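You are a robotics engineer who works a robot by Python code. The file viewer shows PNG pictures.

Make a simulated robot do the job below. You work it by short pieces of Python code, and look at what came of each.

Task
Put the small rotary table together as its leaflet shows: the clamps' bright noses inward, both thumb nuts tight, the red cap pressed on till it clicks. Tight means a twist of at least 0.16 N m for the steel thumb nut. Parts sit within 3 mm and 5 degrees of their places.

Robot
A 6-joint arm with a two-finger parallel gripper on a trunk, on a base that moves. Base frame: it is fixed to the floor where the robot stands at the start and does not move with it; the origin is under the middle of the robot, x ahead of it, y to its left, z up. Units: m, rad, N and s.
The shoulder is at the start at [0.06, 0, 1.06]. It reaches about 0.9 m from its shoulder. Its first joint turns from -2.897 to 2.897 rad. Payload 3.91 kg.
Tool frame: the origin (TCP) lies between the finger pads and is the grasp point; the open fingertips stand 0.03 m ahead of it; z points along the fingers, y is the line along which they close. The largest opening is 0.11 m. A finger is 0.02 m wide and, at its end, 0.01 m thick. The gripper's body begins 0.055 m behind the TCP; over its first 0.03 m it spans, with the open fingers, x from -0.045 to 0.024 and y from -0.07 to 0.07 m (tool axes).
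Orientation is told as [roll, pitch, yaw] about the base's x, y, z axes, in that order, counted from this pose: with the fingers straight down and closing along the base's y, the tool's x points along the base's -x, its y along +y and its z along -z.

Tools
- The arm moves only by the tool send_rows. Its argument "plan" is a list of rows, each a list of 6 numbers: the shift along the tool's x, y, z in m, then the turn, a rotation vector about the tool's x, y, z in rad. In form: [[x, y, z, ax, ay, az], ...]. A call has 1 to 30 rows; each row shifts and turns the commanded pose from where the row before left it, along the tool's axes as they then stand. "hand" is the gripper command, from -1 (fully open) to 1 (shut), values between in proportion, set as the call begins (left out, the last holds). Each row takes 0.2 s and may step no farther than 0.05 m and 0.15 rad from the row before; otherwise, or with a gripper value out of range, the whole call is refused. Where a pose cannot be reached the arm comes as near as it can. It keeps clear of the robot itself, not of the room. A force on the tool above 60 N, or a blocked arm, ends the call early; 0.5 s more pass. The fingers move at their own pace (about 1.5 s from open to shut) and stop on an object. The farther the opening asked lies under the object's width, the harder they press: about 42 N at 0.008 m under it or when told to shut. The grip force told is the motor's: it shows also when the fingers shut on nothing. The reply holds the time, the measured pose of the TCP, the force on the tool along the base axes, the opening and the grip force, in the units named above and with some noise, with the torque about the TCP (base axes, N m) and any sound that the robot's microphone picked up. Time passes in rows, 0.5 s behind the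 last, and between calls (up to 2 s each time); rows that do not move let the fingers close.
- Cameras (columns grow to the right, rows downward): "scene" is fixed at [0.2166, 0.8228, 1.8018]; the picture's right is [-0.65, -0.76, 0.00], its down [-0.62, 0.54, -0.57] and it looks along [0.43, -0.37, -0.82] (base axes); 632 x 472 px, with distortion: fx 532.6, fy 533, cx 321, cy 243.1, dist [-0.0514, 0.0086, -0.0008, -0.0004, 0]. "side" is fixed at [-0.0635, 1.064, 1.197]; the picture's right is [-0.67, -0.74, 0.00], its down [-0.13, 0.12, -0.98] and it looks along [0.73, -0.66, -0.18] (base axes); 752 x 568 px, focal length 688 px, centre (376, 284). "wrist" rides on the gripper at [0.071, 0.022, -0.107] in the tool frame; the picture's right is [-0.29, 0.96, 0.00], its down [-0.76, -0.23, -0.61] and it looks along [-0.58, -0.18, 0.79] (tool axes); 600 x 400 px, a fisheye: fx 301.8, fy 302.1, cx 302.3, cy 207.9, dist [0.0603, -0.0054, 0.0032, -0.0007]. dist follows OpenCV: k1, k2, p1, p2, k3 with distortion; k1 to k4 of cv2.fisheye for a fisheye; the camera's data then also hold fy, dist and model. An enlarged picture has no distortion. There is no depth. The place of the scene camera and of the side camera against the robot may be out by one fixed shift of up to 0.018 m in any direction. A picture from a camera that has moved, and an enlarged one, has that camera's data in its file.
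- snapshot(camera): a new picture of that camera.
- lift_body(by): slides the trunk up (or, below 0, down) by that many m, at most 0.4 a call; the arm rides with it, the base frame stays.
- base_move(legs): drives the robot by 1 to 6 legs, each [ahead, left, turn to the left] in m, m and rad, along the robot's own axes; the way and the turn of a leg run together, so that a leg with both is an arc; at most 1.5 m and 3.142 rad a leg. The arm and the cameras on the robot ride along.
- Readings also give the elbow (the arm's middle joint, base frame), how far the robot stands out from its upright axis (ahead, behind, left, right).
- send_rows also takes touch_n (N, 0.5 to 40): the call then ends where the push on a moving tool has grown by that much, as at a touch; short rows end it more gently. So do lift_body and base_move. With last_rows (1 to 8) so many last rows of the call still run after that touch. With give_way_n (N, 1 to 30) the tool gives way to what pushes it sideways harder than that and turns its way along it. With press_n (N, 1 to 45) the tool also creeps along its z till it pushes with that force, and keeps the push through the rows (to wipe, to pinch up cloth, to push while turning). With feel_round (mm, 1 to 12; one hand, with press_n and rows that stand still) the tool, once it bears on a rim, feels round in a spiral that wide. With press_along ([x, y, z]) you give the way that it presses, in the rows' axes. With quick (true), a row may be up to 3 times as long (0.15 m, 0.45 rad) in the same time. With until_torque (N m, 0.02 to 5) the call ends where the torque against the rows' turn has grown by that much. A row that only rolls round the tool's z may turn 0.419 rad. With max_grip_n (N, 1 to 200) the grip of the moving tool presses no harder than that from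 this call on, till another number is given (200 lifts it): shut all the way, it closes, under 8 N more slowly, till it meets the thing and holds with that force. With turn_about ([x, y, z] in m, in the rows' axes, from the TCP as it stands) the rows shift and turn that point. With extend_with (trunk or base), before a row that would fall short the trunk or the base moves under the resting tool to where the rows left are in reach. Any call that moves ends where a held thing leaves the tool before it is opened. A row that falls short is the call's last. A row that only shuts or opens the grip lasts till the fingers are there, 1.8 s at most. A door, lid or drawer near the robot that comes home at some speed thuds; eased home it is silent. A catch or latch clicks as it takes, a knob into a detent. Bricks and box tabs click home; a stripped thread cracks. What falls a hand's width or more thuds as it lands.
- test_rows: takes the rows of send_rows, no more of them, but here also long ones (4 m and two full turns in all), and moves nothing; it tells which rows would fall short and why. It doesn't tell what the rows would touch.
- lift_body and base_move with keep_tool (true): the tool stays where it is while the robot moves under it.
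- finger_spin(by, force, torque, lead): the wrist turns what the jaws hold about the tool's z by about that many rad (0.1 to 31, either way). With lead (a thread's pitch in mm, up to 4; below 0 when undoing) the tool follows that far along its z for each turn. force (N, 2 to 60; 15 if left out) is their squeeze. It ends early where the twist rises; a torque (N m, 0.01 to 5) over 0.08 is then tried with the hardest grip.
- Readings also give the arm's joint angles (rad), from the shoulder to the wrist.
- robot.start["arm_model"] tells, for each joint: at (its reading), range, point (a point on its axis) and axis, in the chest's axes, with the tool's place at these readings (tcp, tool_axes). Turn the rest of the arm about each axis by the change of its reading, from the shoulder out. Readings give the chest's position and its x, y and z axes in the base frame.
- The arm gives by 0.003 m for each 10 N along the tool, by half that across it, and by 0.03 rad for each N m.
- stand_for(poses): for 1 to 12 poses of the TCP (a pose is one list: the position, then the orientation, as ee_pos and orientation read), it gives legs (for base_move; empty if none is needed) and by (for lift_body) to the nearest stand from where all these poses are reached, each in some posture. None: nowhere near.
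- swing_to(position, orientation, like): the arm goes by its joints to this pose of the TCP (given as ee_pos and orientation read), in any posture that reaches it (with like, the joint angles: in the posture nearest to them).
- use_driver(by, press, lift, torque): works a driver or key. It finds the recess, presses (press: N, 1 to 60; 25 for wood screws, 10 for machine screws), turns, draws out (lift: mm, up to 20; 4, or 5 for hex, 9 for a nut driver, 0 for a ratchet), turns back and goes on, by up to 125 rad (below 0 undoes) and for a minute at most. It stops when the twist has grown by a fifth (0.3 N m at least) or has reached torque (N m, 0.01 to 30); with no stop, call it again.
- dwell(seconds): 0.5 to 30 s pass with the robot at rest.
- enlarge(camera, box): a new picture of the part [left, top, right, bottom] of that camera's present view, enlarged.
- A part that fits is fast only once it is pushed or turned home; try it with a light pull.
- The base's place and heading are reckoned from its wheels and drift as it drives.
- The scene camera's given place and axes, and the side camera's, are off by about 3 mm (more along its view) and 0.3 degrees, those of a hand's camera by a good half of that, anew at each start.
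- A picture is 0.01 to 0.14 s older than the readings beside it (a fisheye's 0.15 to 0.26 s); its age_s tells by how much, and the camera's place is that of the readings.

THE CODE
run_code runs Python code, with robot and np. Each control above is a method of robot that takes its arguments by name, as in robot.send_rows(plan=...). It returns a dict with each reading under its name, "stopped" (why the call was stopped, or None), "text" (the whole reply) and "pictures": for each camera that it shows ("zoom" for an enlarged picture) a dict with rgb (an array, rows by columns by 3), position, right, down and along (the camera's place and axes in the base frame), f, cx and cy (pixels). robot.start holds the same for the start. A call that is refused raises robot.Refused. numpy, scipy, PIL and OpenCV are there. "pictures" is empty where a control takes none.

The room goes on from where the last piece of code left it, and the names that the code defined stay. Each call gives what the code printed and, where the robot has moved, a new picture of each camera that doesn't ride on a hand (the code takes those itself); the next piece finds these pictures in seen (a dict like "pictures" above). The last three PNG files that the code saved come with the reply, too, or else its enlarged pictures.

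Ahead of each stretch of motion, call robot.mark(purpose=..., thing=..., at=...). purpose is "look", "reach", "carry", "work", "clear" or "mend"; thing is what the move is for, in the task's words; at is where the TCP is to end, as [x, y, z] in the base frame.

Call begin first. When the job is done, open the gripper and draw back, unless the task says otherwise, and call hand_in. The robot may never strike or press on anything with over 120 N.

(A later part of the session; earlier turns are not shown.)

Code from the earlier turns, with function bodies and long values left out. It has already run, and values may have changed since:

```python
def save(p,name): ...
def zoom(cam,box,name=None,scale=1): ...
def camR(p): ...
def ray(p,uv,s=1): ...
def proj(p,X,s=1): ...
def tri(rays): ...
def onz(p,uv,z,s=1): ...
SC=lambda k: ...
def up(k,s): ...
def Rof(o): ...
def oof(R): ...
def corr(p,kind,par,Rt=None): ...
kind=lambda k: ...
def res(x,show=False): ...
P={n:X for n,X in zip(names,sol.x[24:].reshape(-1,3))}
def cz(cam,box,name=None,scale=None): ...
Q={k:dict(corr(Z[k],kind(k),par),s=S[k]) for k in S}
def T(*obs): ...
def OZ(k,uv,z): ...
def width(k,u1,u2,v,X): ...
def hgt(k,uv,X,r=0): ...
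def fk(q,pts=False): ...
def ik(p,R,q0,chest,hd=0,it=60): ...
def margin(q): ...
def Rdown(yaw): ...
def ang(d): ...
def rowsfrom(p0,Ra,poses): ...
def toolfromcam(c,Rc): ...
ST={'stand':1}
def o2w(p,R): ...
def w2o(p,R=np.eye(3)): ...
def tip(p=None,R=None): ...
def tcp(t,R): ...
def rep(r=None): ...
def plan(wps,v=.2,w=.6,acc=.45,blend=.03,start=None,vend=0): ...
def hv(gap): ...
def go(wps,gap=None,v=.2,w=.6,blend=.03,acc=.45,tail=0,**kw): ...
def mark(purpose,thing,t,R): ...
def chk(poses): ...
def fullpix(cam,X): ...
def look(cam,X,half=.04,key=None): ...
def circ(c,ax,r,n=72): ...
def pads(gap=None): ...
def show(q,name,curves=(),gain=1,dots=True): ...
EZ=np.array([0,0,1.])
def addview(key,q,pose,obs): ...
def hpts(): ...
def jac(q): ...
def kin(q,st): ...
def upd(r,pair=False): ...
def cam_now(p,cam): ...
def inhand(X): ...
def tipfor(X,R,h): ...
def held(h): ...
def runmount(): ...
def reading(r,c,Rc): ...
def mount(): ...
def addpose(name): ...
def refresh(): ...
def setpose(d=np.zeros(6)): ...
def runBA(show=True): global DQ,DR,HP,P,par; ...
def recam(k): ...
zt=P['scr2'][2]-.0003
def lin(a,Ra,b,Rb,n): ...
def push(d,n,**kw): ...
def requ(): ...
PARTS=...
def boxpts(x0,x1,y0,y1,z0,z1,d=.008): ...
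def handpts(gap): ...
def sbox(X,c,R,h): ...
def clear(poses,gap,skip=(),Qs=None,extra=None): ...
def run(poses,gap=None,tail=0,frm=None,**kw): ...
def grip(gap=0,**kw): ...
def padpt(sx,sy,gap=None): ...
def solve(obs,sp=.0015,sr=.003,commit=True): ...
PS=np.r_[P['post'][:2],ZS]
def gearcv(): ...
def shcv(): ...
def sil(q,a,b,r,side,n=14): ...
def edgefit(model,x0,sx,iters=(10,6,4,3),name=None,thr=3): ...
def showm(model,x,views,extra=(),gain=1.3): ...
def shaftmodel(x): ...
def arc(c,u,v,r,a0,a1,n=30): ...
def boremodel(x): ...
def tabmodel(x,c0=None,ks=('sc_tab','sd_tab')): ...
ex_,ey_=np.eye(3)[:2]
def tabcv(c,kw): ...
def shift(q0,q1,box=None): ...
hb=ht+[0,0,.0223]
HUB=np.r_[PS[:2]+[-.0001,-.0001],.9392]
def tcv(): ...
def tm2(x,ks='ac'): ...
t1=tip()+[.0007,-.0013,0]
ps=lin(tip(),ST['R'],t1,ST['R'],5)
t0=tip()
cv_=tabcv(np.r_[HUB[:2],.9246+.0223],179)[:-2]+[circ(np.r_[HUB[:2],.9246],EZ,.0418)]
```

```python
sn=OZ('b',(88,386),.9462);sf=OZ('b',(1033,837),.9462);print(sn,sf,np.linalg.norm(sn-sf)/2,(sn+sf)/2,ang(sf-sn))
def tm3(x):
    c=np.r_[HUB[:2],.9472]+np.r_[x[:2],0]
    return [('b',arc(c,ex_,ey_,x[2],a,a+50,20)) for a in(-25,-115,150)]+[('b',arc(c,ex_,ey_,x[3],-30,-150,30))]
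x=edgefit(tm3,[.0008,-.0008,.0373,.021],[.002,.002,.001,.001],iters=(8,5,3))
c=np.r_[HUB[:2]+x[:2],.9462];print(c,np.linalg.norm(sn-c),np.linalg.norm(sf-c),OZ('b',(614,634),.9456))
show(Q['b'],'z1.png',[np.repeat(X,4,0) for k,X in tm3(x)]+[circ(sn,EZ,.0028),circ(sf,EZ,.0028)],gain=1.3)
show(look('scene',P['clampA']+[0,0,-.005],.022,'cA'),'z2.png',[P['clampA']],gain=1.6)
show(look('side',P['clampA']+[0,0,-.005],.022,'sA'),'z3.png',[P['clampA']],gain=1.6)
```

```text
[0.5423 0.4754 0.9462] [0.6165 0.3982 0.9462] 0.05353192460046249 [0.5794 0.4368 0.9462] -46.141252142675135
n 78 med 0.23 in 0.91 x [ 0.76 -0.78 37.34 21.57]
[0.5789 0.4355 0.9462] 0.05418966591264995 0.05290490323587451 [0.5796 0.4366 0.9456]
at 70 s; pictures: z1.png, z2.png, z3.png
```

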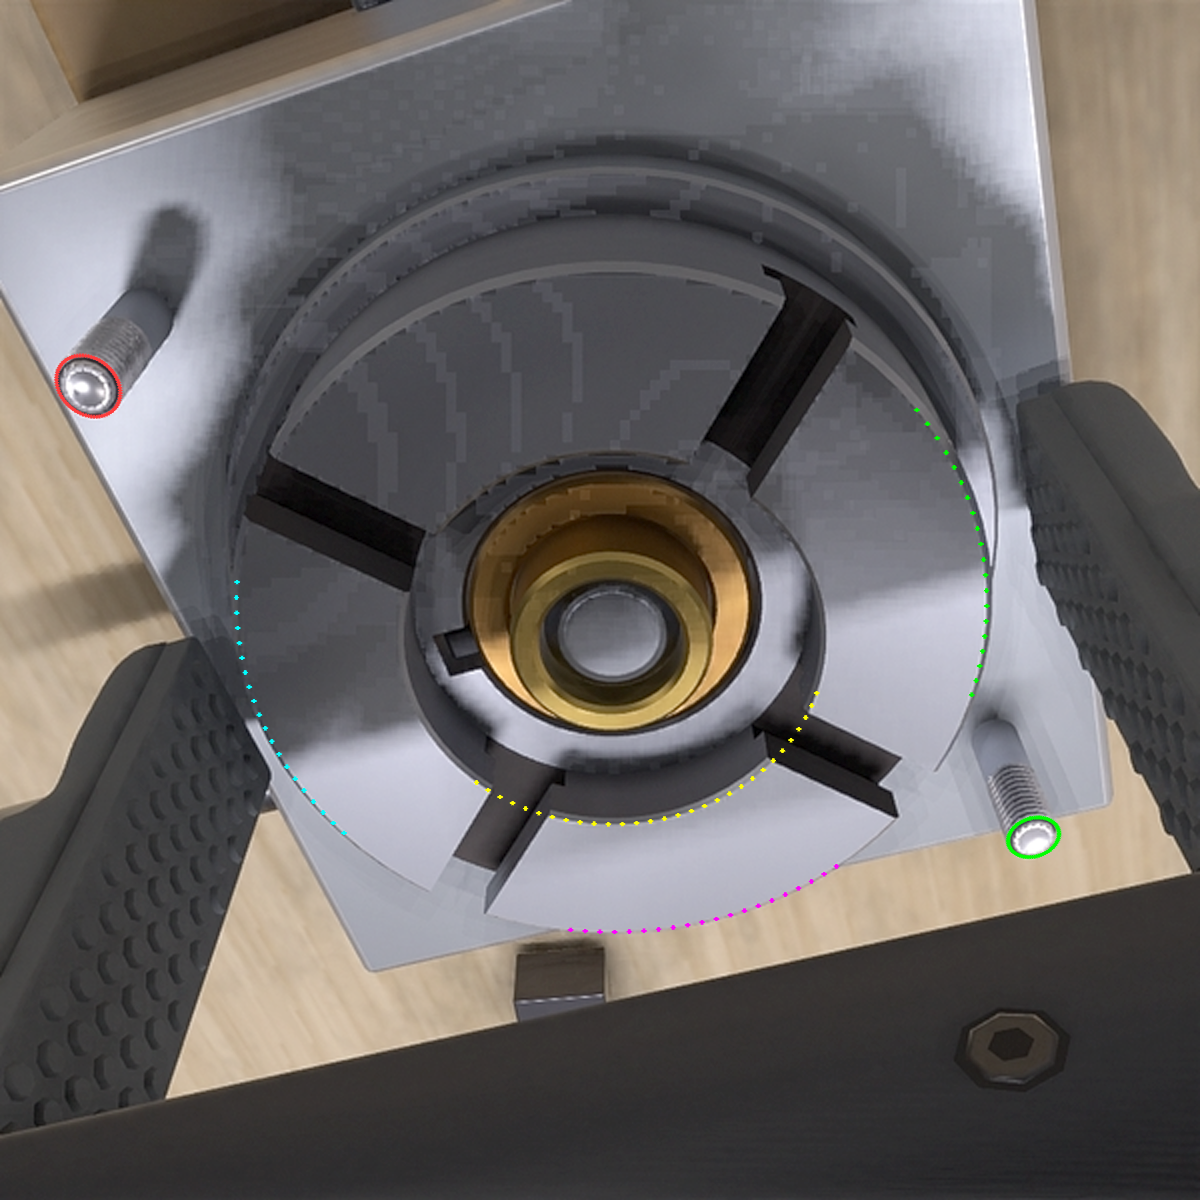

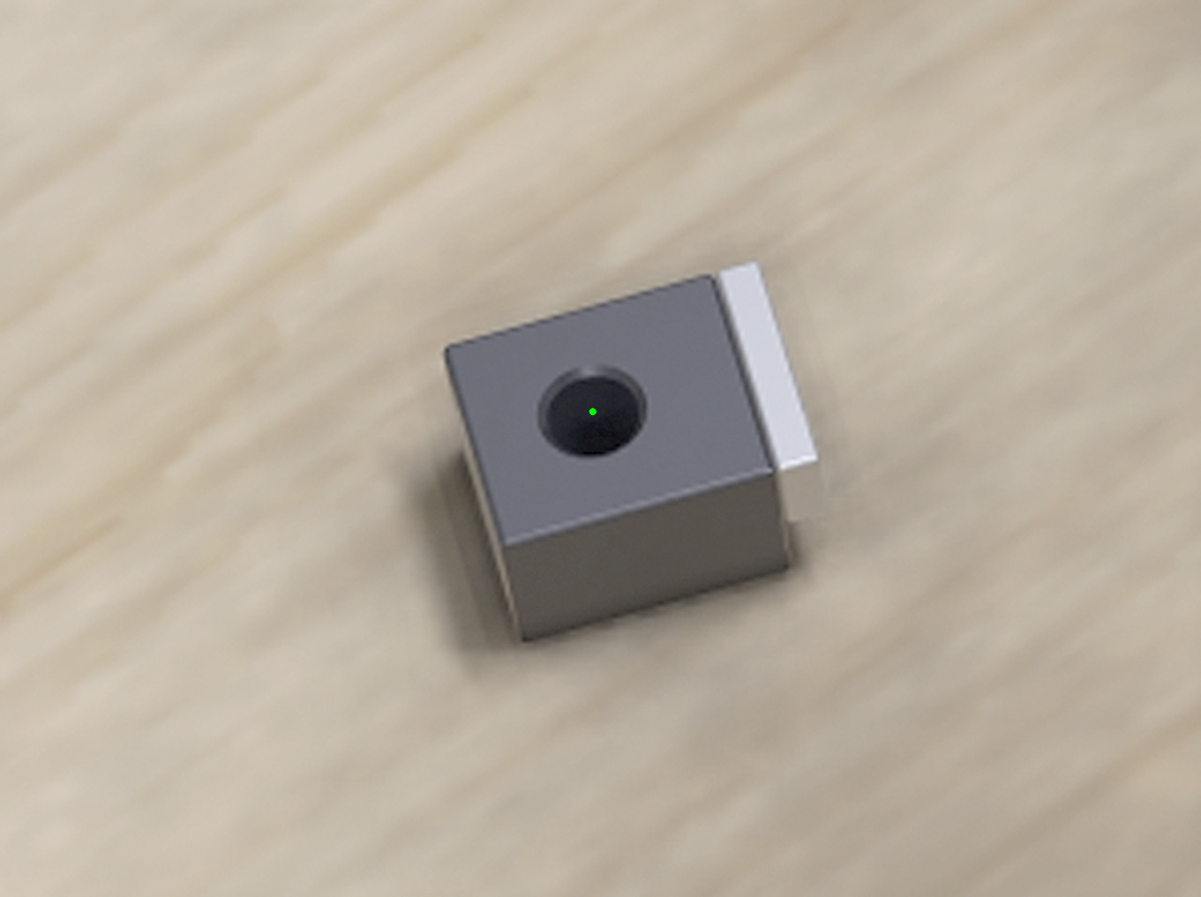

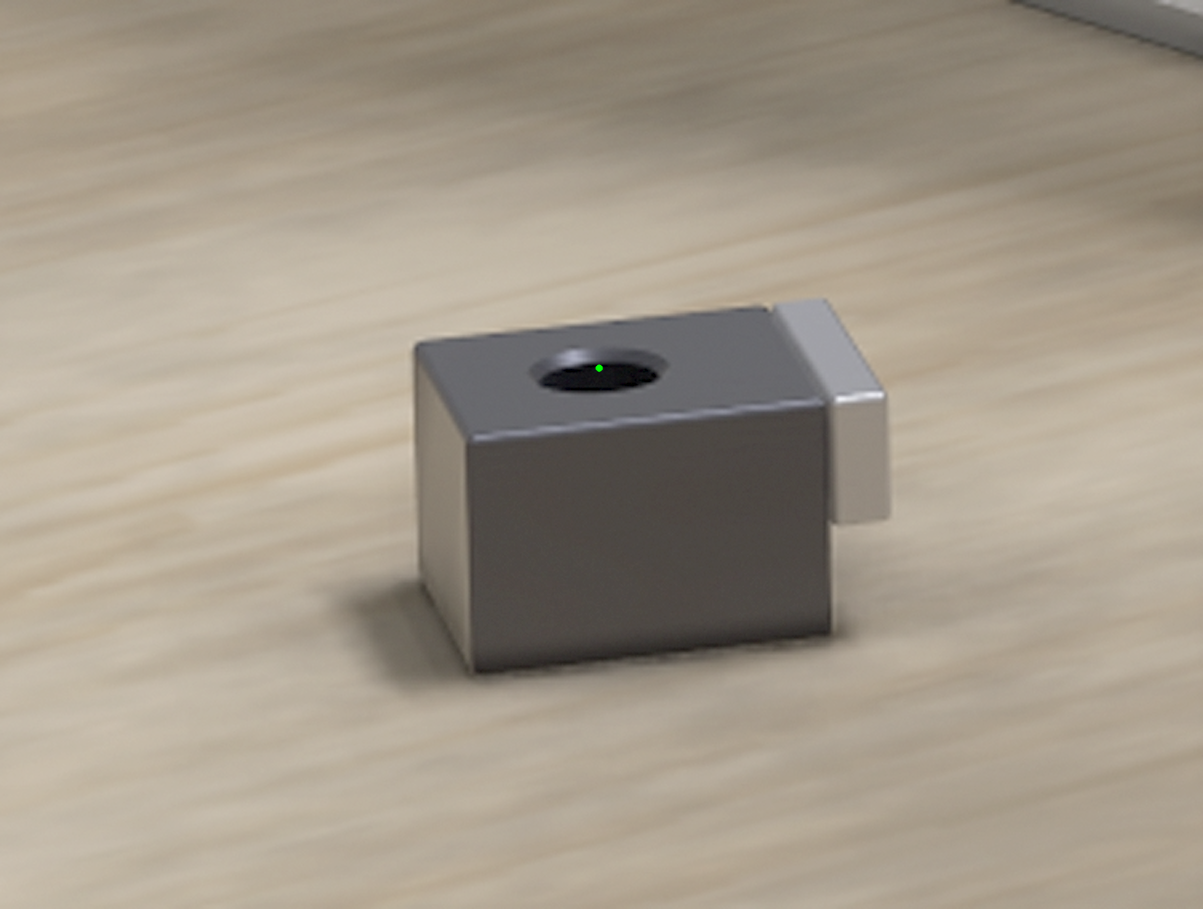

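```python
zc=P['clampA'][2]
cs=[OZ('cA',uv,zc) for uv in [(445,347),(505,543),(776,468),(715,274),(817,459),(757,262)]]
u=(cs[2]+cs[3]-cs[0]-cs[1]);u/=np.linalg.norm(u);v=np.cross(EZ,u);print(ang(u),ang(cs[4]-cs[1]),ang(cs[5]-cs[0]),[((c-P['clampA'])@np.c_[u,v]*1e3).round(2) for c in cs],zc-zt)
print('hole',np.linalg.norm(OZ('cA',(538,412),zc)-OZ('cA',(648,410),zc)),np.linalg.norm(OZ('cA',(546,416),zc)-OZ('cA',(642,414),zc)))
mid=(P['stud_n']+P['stud_f'])/2;du=np.array([np.cos(np.radians(-46.1)),np.sin(np.radians(-46.1)),0])
print(mid,P['post'])
PARTS['table']=(np.r_[mid[:2],.9472],.038);PARTS['flange']=(np.r_[mid[:2],.931],.042);PARTS.pop('hub');PARTS.pop('post')
aA=-113.0;uA=np.array([np.cos(np.radians(aA)),np.sin(np.radians(aA)),0])
Rg=Rdown(aA);tg=np.r_[(P['clampA']-uA*.001)[:2],zt+.003];t0=tip()
ps=plan([(t0+[0,0,.045],Rdown(-91)),([.66,.545,.975],Rdown(-105)),(tg+[0,0,.06],Rg),(tg+[0,0,.009],Rg)],blend=.025,acc=.3)
clear(ps,.088,skip=('clampA',));clear(ps[4:],.036)
```

```text
-112.83726507321926 -113.18914010372569 -112.82885156090398 [array([-8.71,  8.5 ]), array([-8.55, -8.72]), array([11.26, -8.67]), array([11.16,  8.46]), array([14.22, -8.86]), array([14.28,  8.5 ])] 0.013930275762949695
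hole 0.007835089721400252 0.006835655935862275
[0.5786 0.4357 0.9459] [0.5782 0.4363 0.9456]
rows 12 ik err 0.0 margin 0.73 max dq 0.16 q end [-0.05  0.76  0.    1.51 -0.    0.88  2.02]
{'table': (np.float64(5.9), 0), 'flange': (np.float64(9.3), 0), 'bench': (np.float64(12.0), 11), 'housing': (np.float64(15.4), 0), 'stud_f': (np.float64(24.8), 0), 'stud_n': (np.float64(27.0), 0), 'leaflet': (np.float64(32.2), 8), 'tray': (np.float64(38.6), 11)}
rows 8 ik err 0.0 margin 0.88 max dq 0.15 q end [-0.05  0.76  0.    1.51 -0.    0.88  2.02]
{'clampA': (np.float64(2.0), 7), 'bench': (np.float64(12.0), 7), 'leaflet': (np.float64(32.2), 4), 'table': (np.float64(37.3), 0)}
at 70 s; pictures: none, as the robot has not moved
```

```python
ST['loc']=np.zeros(6)
mark('reach','first clamp',tg,Rg)
run(ps,tail=3);print(tg)
def clampcv(c,a,R=None):
    u=np.array([np.cos(np.radians(a)),np.sin(np.radians(a)),0]);v=np.cross(EZ,u)
    top=np.array([c+u*x+v*y for x,y in[(-.0086,-.0086),(.0112,-.0086),(.0112,.0086),(-.0086,.0086),(-.0086,-.0086)]])
    return [top,np.array([c+u*x+v*y for x,y in[(.0112,-.0086),(.0143,-.0086),(.0143,.0086),(.0112,.0086)]]),circ(c,EZ,.0039,30),top-[0,0,.0139]]
show(look('wrist',P['clampA'],.035,'b'),'z1.png',clampcv(P['clampA'],aA)+pads(),gain=1.3)
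show(look('side',P['clampA'],.045,'a'),'z2.png',clampcv(P['clampA'],aA)+pads(),gain=1.3)
```

```text
miss mm [-2.6 -0.5  1.2] deg [-0.12  0.04 -0.24]
tip [0.7267 0.5626 0.8731] (ee [0.7267 0.5629 0.8731] ) rpy [   0.     -0.04 -113.08] F [-0.1, 0.8, -0.2] M [0.02, 0.0, 0.01] gap 0.0879 grip 0.2 stop None
  >> mean force: [0.11, -0.17, 0.3]
  >> joints allow a turn about the tool's z of: [0.873, -4.887]
[0.7293 0.5632 0.8629]
at 74 s; pictures: scene, side, z1.png, z2.png
```

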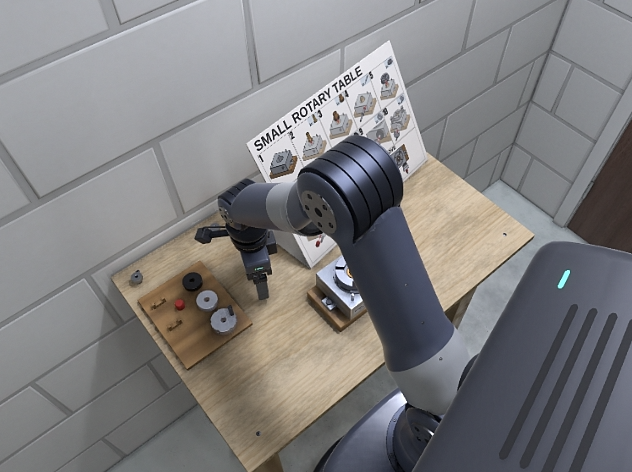

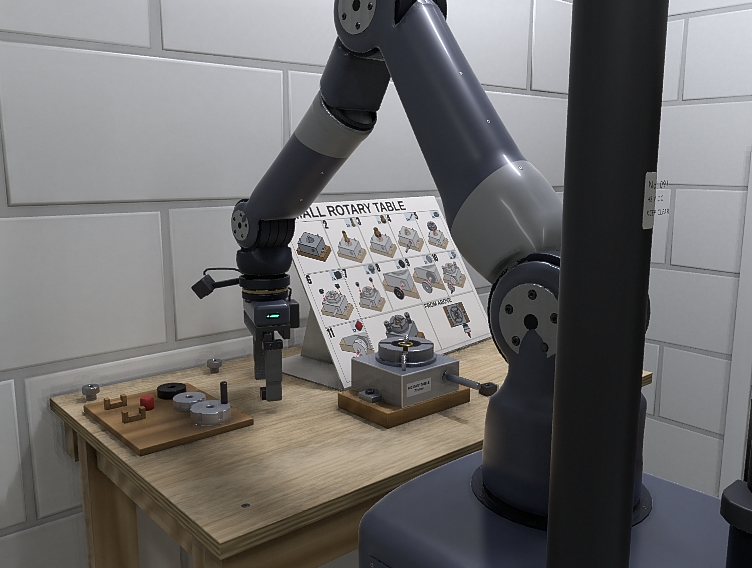

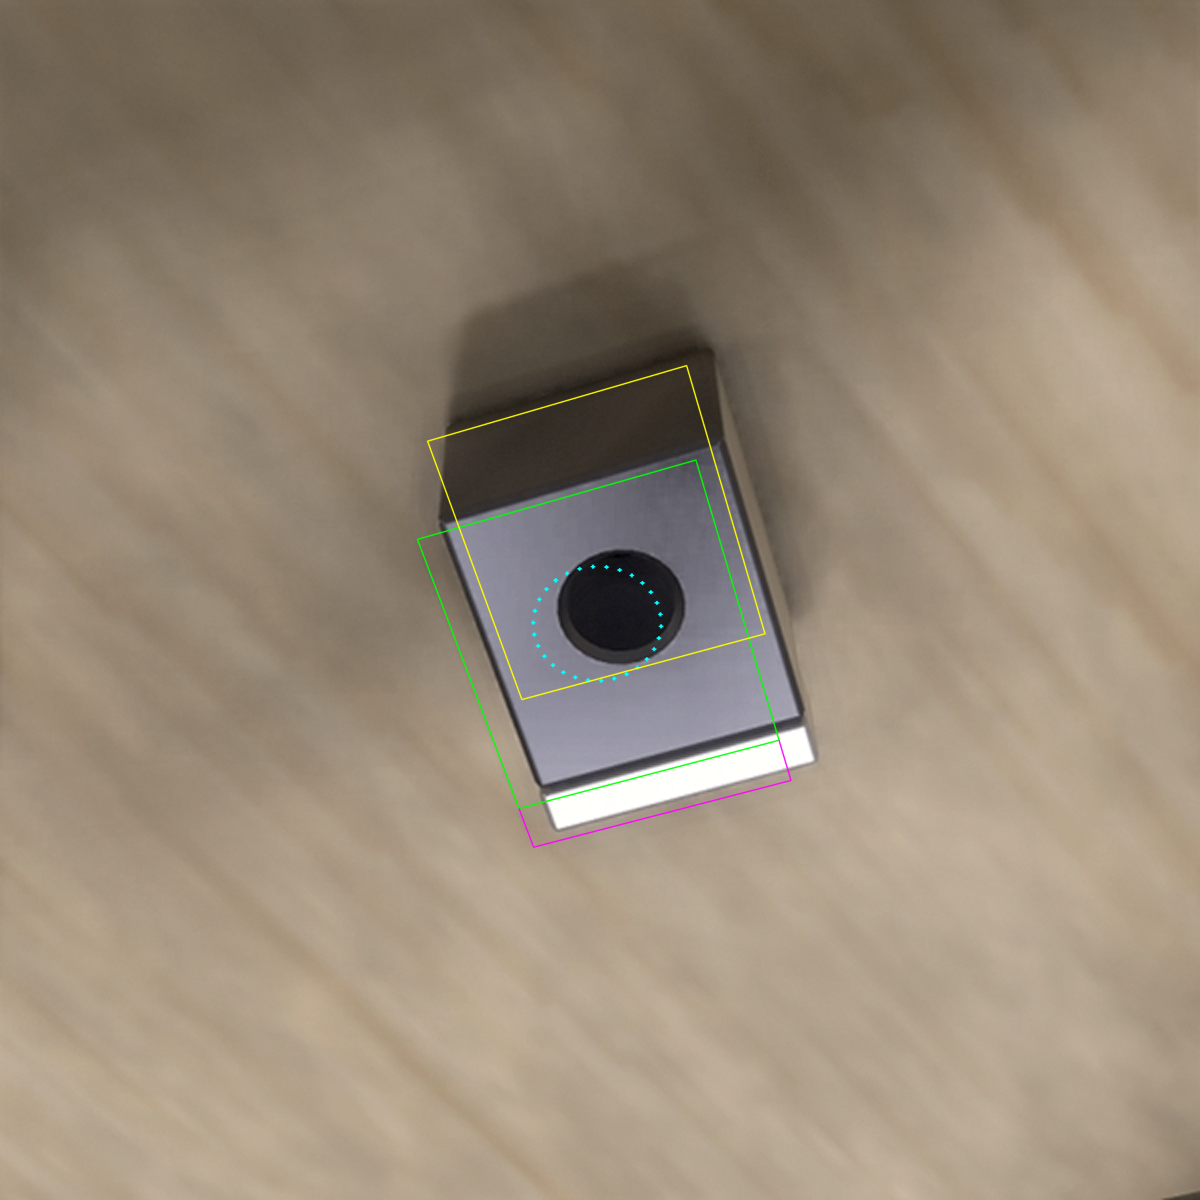

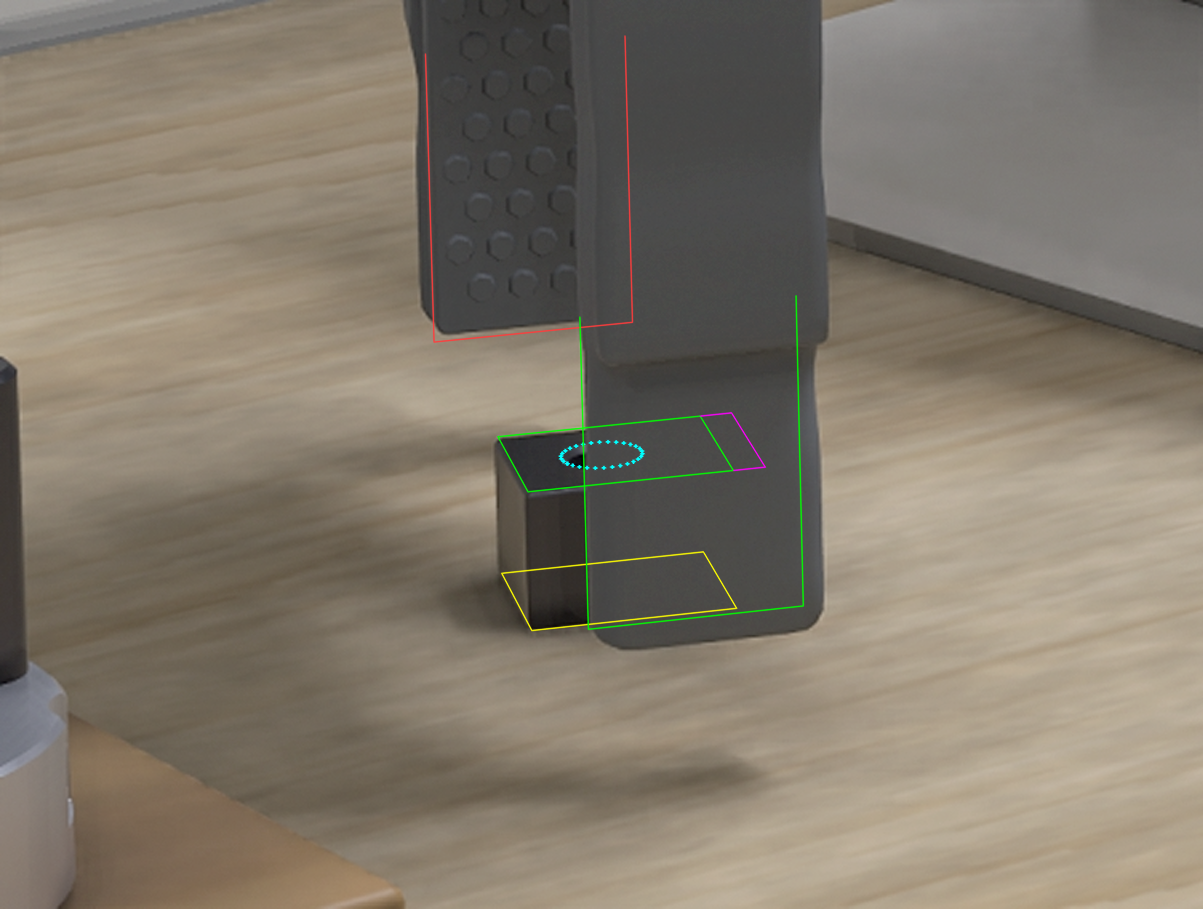

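```python
solve([('b','W',P['clampA'],(621.5,606.5)),('a','H',padpt(1,1),(434,334),4)])
ps=lin(tip(),ST['R'],tg,Rg,3)
run(ps,gap=0,tail=4)
print(inhand(P['clampA']))
show(look('wrist',P['clampA'],.03,'b'),'z1.png',clampcv(P['clampA'],aA)+pads(),gain=1.3)
```

```text
d mm/mrad [-1.5  0.6  1.3  0.1  0.2  0.5] res [-0.   0.2  0.6 -0.1] sd [0.2 0.2 0.4 3.  3.  3. ]
tip [0.7252 0.5632 0.8744] rpy [  -0.01   -0.04 -113.05] loc [-1.5  0.6  1.3  1.4 -0.2  3.2]
miss mm [ 2.6 -1.7 -1.4] deg [0.19 0.01 0.21]
tip [0.7309 0.5621 0.862 ] (ee [0.732  0.5611 0.8621] ) rpy [  -0.03    0.06 -112.93] F [-0.3, 0.3, 0.7] M [0.01, 0.01, -0.02] gap 0.0173 grip 42.2 stop None
  >> mean force: [-0.23, 0.29, 0.0]
  >> joints allow a turn about the tool's z of: [0.873, -4.887]
[-0.0007 -0.0019  0.0182]
at 75 s; pictures: scene, side, z1.png
```

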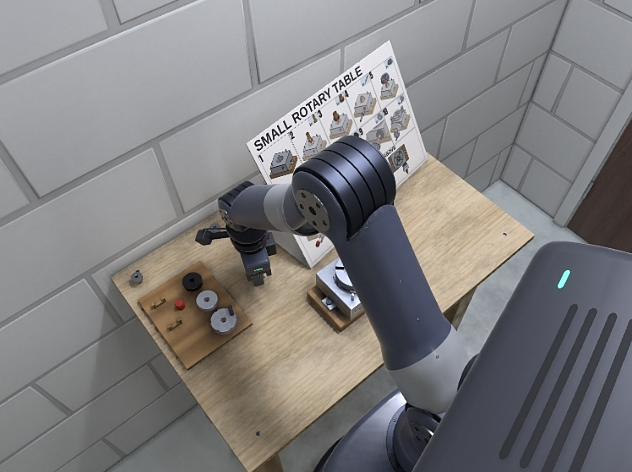

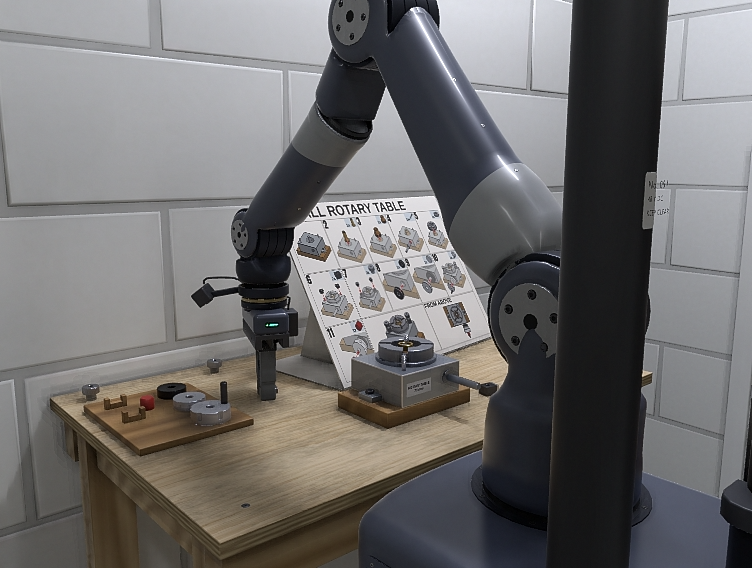

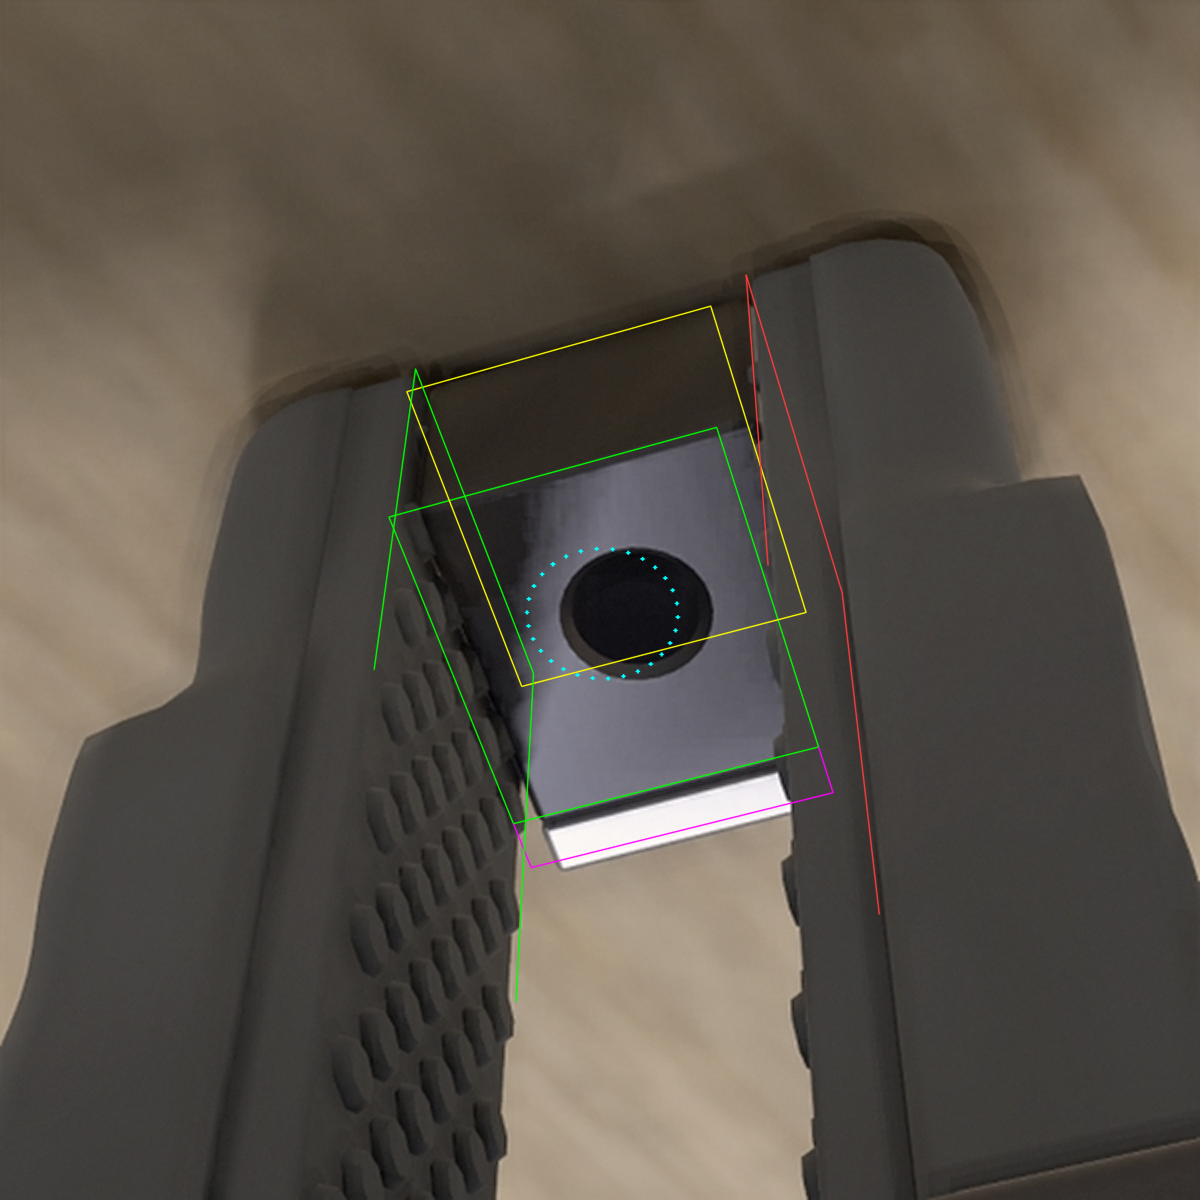

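```python
def toolpt(k,uv,z):
    q=Q[k];o,d=ray(q,uv,q['s']);o=inhand(o);d=d@ST['R'];return o+d*(z-o[2])/d[2]
ht=toolpt('b',(636.5,613.5),.0182);hb=ht+[0,0,.0139];print(ht);PARTS.pop('clampA')
SN=np.r_[mid[:2],.946]-du*.05355;SFa=np.r_[mid[:2],.946]+du*.05355;print(SN,SFa)
Rg=Rdown(-46.1);t0=tip();t1=tipfor(SN+[0,0,.005],Rg,hb)
ps=plan([(t0+[-.003,0,.06],Rdown(-108)),([.60,.51,.98],Rdown(-62)),(t1+[0,0,.022],Rg),(t1,Rg)],blend=.025,acc=.3)
clear(ps,.017)
mark('carry','first clamp',tipfor(np.r_[SN[:2],.9246],Rg,hb),Rg)
ST['loc']=np.zeros(6)
run(ps,tail=4);print(held(hb)-SN)
def ccv(Sx,a): return clampcv(held(ht),np.degrees(oof(ST['R'])[2])+a)+[circ(Sx,EZ,.0028,30)]+pads()
show(look('side',SN+[0,0,.004],.028,'a'),'z1.png',ccv(SN,0),gain=1.5)
show(look('scene',SN+[0,0,.004],.03,'c'),'z2.png',ccv(SN,0),gain=1.5)
show(look('wrist',SN+[0,0,-.005],.045,'b'),'z3.png',ccv(SN,0)+[P['h_near'],circ(np.r_[SN[:2],.9246],EZ,.0027,30)],gain=1.2)
```

```text
[-0.0012 -0.0002  0.0182]
[0.5414 0.4742 0.946 ] [0.6157 0.3971 0.946 ]
rows 15 ik err 0.0 margin 0.6 max dq 0.16 q end [ 0.23  0.2   0.    2.05 -0.    0.89  0.57]
{'bench': (np.float64(7.4), 0), 'stud_n': (np.float64(8.8), 14), 'table': (np.float64(9.5), 14), 'flange': (np.float64(22.4), 14), 'housing': (np.float64(28.4), 14), 'leaflet': (np.float64(31.1), 0)}
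miss mm [ 2.4  1.5 -3.3] deg [-0.1  -0.11 -0.01]
tip [0.5432 0.4767 0.9498] (ee [0.5428 0.4767 0.9499] ) rpy [  0.01  -0.09 -46.1 ] F [-0.4, -0.1, -0.7] M [0.02, 0.0, 0.01] gap 0.0173 grip 42.1 stop None
  >> mean force: [-0.03, -0.09, -0.44]
  >> joints allow a turn about the tool's z of: [2.443, -3.491]
[0.0024 0.0015 0.0017]
at 80 s; pictures: scene, side, z1.png, z2.png, z3.png
```

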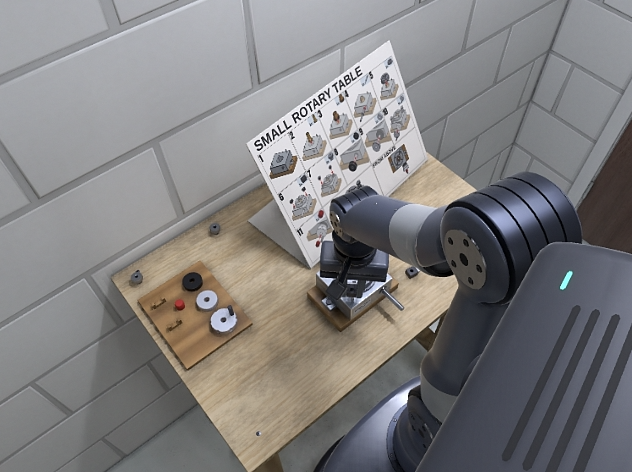

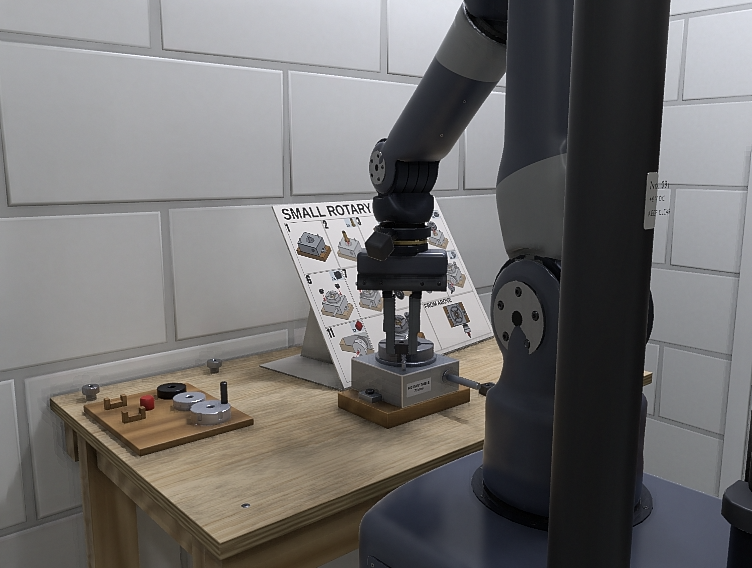

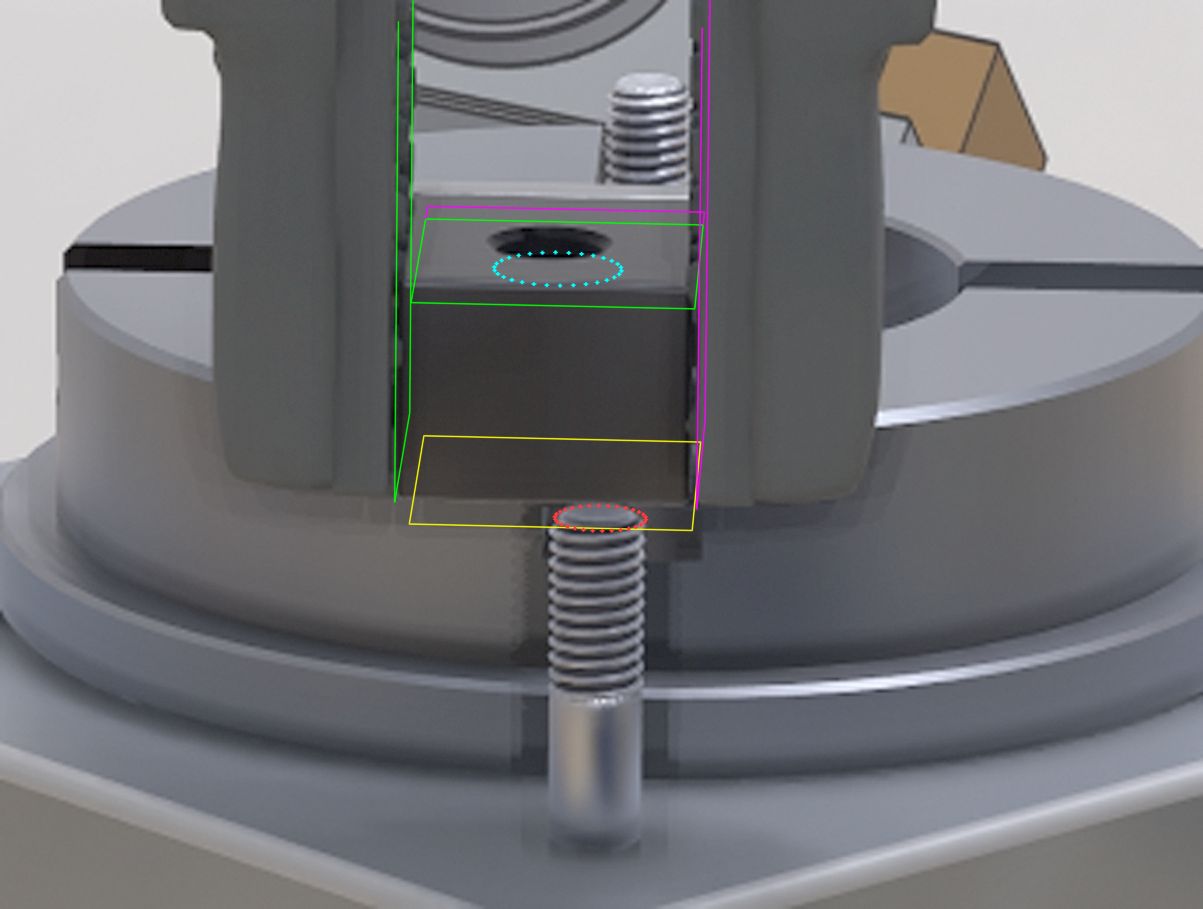

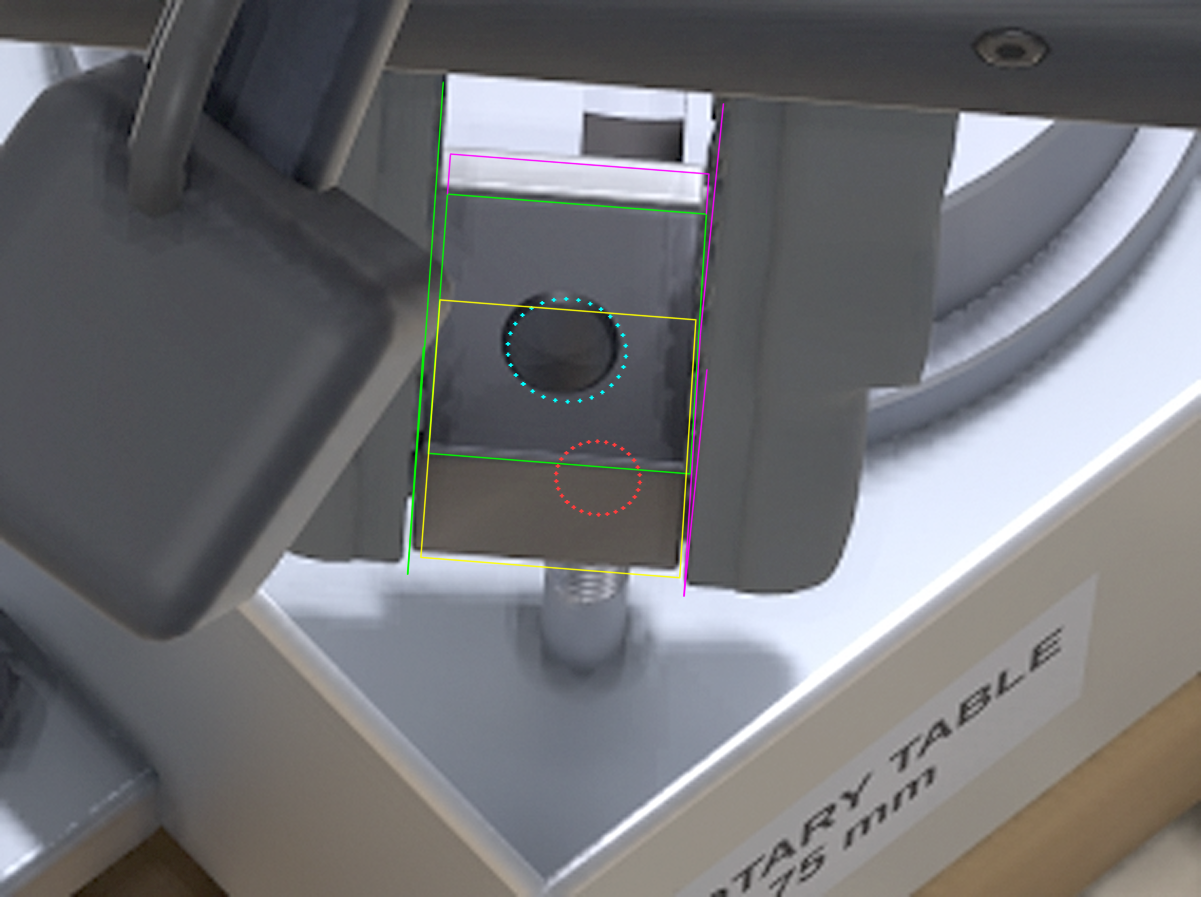

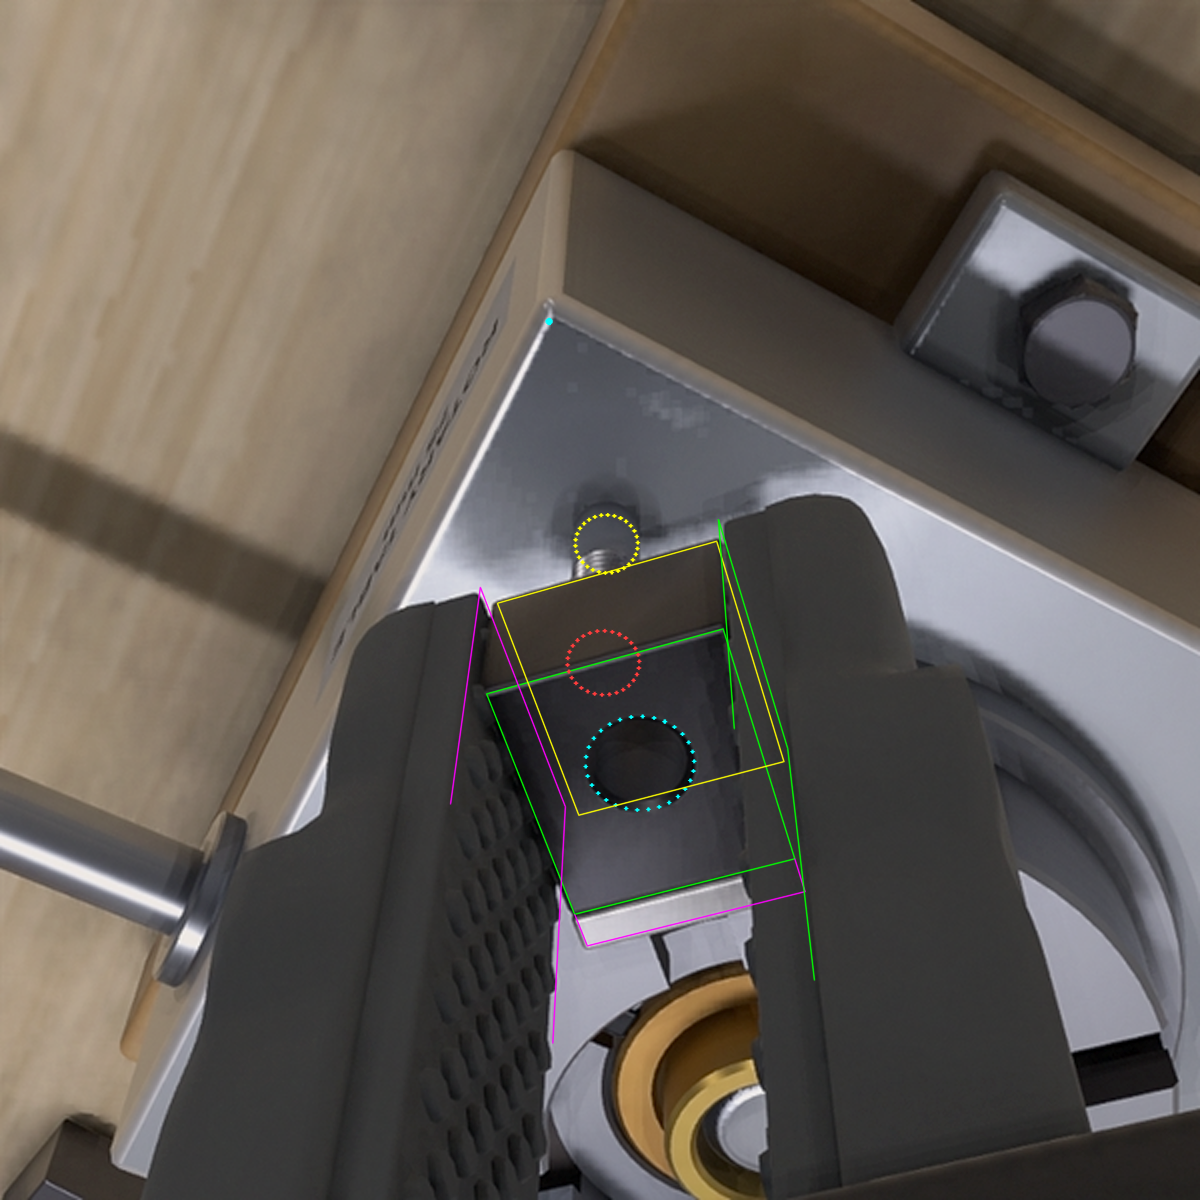

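```python
Hh,e=T(('a',(550,243)),('c',(561,343)));print(Hh,e)
Sb,e=T(('a',(595,833)),('c',(585,640)));print('stud base',Sb,e)
print(T(('sd_house',(592.5,256)),('sc_house',(512,530))),T(('sd_house',(613,93)),('sc_house',(540,101))))
dv=np.cross(EZ,du);print('off',(Hh-SN)@np.c_[du,dv,EZ]*1e3,(Sb-SN)@np.c_[du,dv,EZ]*1e3,inhand(Hh))
```

```text
[0.5438 0.4764 0.9633] [0.02 0.02]
stud base [0.5404 0.4753 0.9264] [0.09 0.09]
(array([0.5414, 0.4746, 0.946 ]), array([0.03, 0.03])) (array([0.6161, 0.397 , 0.9455]), array([0.09, 0.09]))
off [ 0.0265  3.2028 17.3048] [ -1.4783  -0.0274 -19.6382] [-0.0006  0.0002  0.0165]
at 80 s; pictures: none, as the robot has not moved
```

```python
t0=tip();t1=t0-dv*.0026-du*.0004-EZ*.001;t2=t1-EZ*.027
ps=lin(t0,ST['R'],t1,Rg,2)+lin(t1,Rg,t1-EZ*.006,Rg,3)+lin(t1-EZ*.006,Rg,t2,Rg,6)
run(ps,touch_n=6);print((tip()-t0)@np.c_[du,dv,EZ]*1e3)
```

```text
miss mm [-0.1 -0.6  3.9] deg [ 0.05 -0.21  0.01]
tip [0.541  0.4747 0.9256] (ee [0.541  0.4745 0.9253] ) rpy [  0.07  -0.04 -46.1 ] F [0.6, 1.5, 1.5] M [0.06, 0.0, 0.0] gap 0.0173 grip 41.9 stop stopped in row 11: the force on the tool changed by as much as was asked; the commanded pose now lies on the row's line, as far along as the tool got
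  >> joints allow a turn about the tool's z of: [2.443, -3.491]
  >> stopped in row 11: the force on the tool changed by as much as was asked; the commanded pose now lies on the row's line, as far along as the tool got
[ -0.0272  -3.0233 -24.1426]
at 83 s; pictures: scene, side
```

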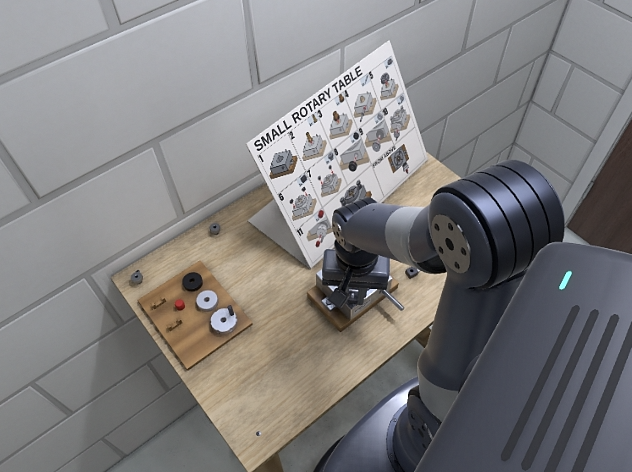

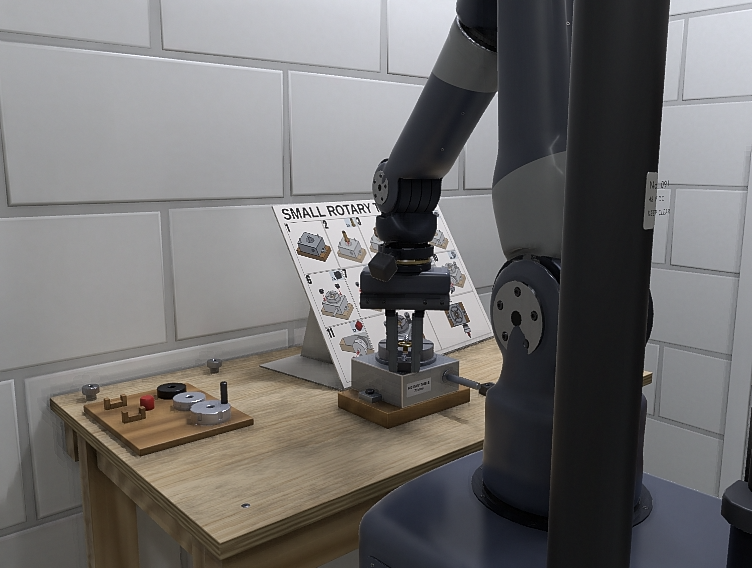

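```python
t0=tip();mark('clear','first clamp',t0+[0,0,.045],ST['R'])
grip(.034)
PARTS['clampN']=(np.r_[SN[:2],.939],.012)
aB=-101.8;uB=np.array([np.cos(np.radians(aB)),np.sin(np.radians(aB)),0])
Rg=Rdown(aB+180);tg=np.r_[(P['clampB']-uB*.001)[:2],zt+.003];t0=tip()
ps=plan([(t0+[0,0,.045],Rdown(-45)),([.525,.37,.975],Rdown(35)),(tg+[0,0,.075],Rdown(72)),(tg+[0,0,.009],Rg)],blend=.025,acc=.3,w=.72)
clear(ps,.034,skip=('clampB',))
ST['loc']=np.zeros(6)
mark('reach','second clamp',tg,Rg)
run(ps,tail=3);print(tg)
show(look('wrist',P['clampB'],.035,'b'),'z1.png',clampcv(P['clampB'],aB)+pads(),gain=1.3)
show(look('side',np.r_[SN[:2],.935],.028,'a'),'z2.png',clampcv(np.r_[SN[:2],.9388],-46.1),gain=1.5)
show(look('side',P['clampB'],.04,'a2'),'z3.png',clampcv(P['clampB'],aB)+pads(),gain=1.5)
```

```text
miss mm [-1.5 -0.1  0. ] deg [ 0.03 -0.12  0.  ]
tip [0.5401 0.4746 0.9256] (ee [0.5387 0.4748 0.9257] ) rpy [  0.1   -0.06 -46.1 ] F [-0.2, 0.9, -0.2] M [-0.02, 0.02, 0.04] gap 0.0342 grip 0.0 stop None
  >> mean force: [0.76, 0.8, 0.65]
  >> joints allow a turn about the tool's z of: [2.443, -3.491]
rows 20 ik err 0.0 margin 0.58 max dq 0.18 q end [ 0.69  0.54  0.    1.92 -0.    0.68 -2.06]
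{'clampN': (np.float64(4.3), 0), 'flange': (np.float64(5.7), 0), 'housing': (np.float64(6.9), 0), 'table': (np.float64(9.7), 0), 'bench': (np.float64(12.0), 19), 'stud_n': (np.float64(13.4), 0)}
miss mm [0.4 1.  0.1] deg [ 0.24  0.1  -0.34]
tip [0.5314 0.318  0.872 ] (ee [0.5309 0.3177 0.8717] ) rpy [ 0.09 -0.13 78.  ] F [0.3, 0.1, 0.2] M [0.0, 0.0, 0.02] gap 0.0342 grip 0.0 stop None
  >> mean force: [-0.02, -0.17, -0.37]
  >> joints allow a turn about the tool's z of: [5.061, -0.873]
[0.531  0.3169 0.8629]
at 88 s; pictures: scene, side, z1.png, z2.png, z3.png
```

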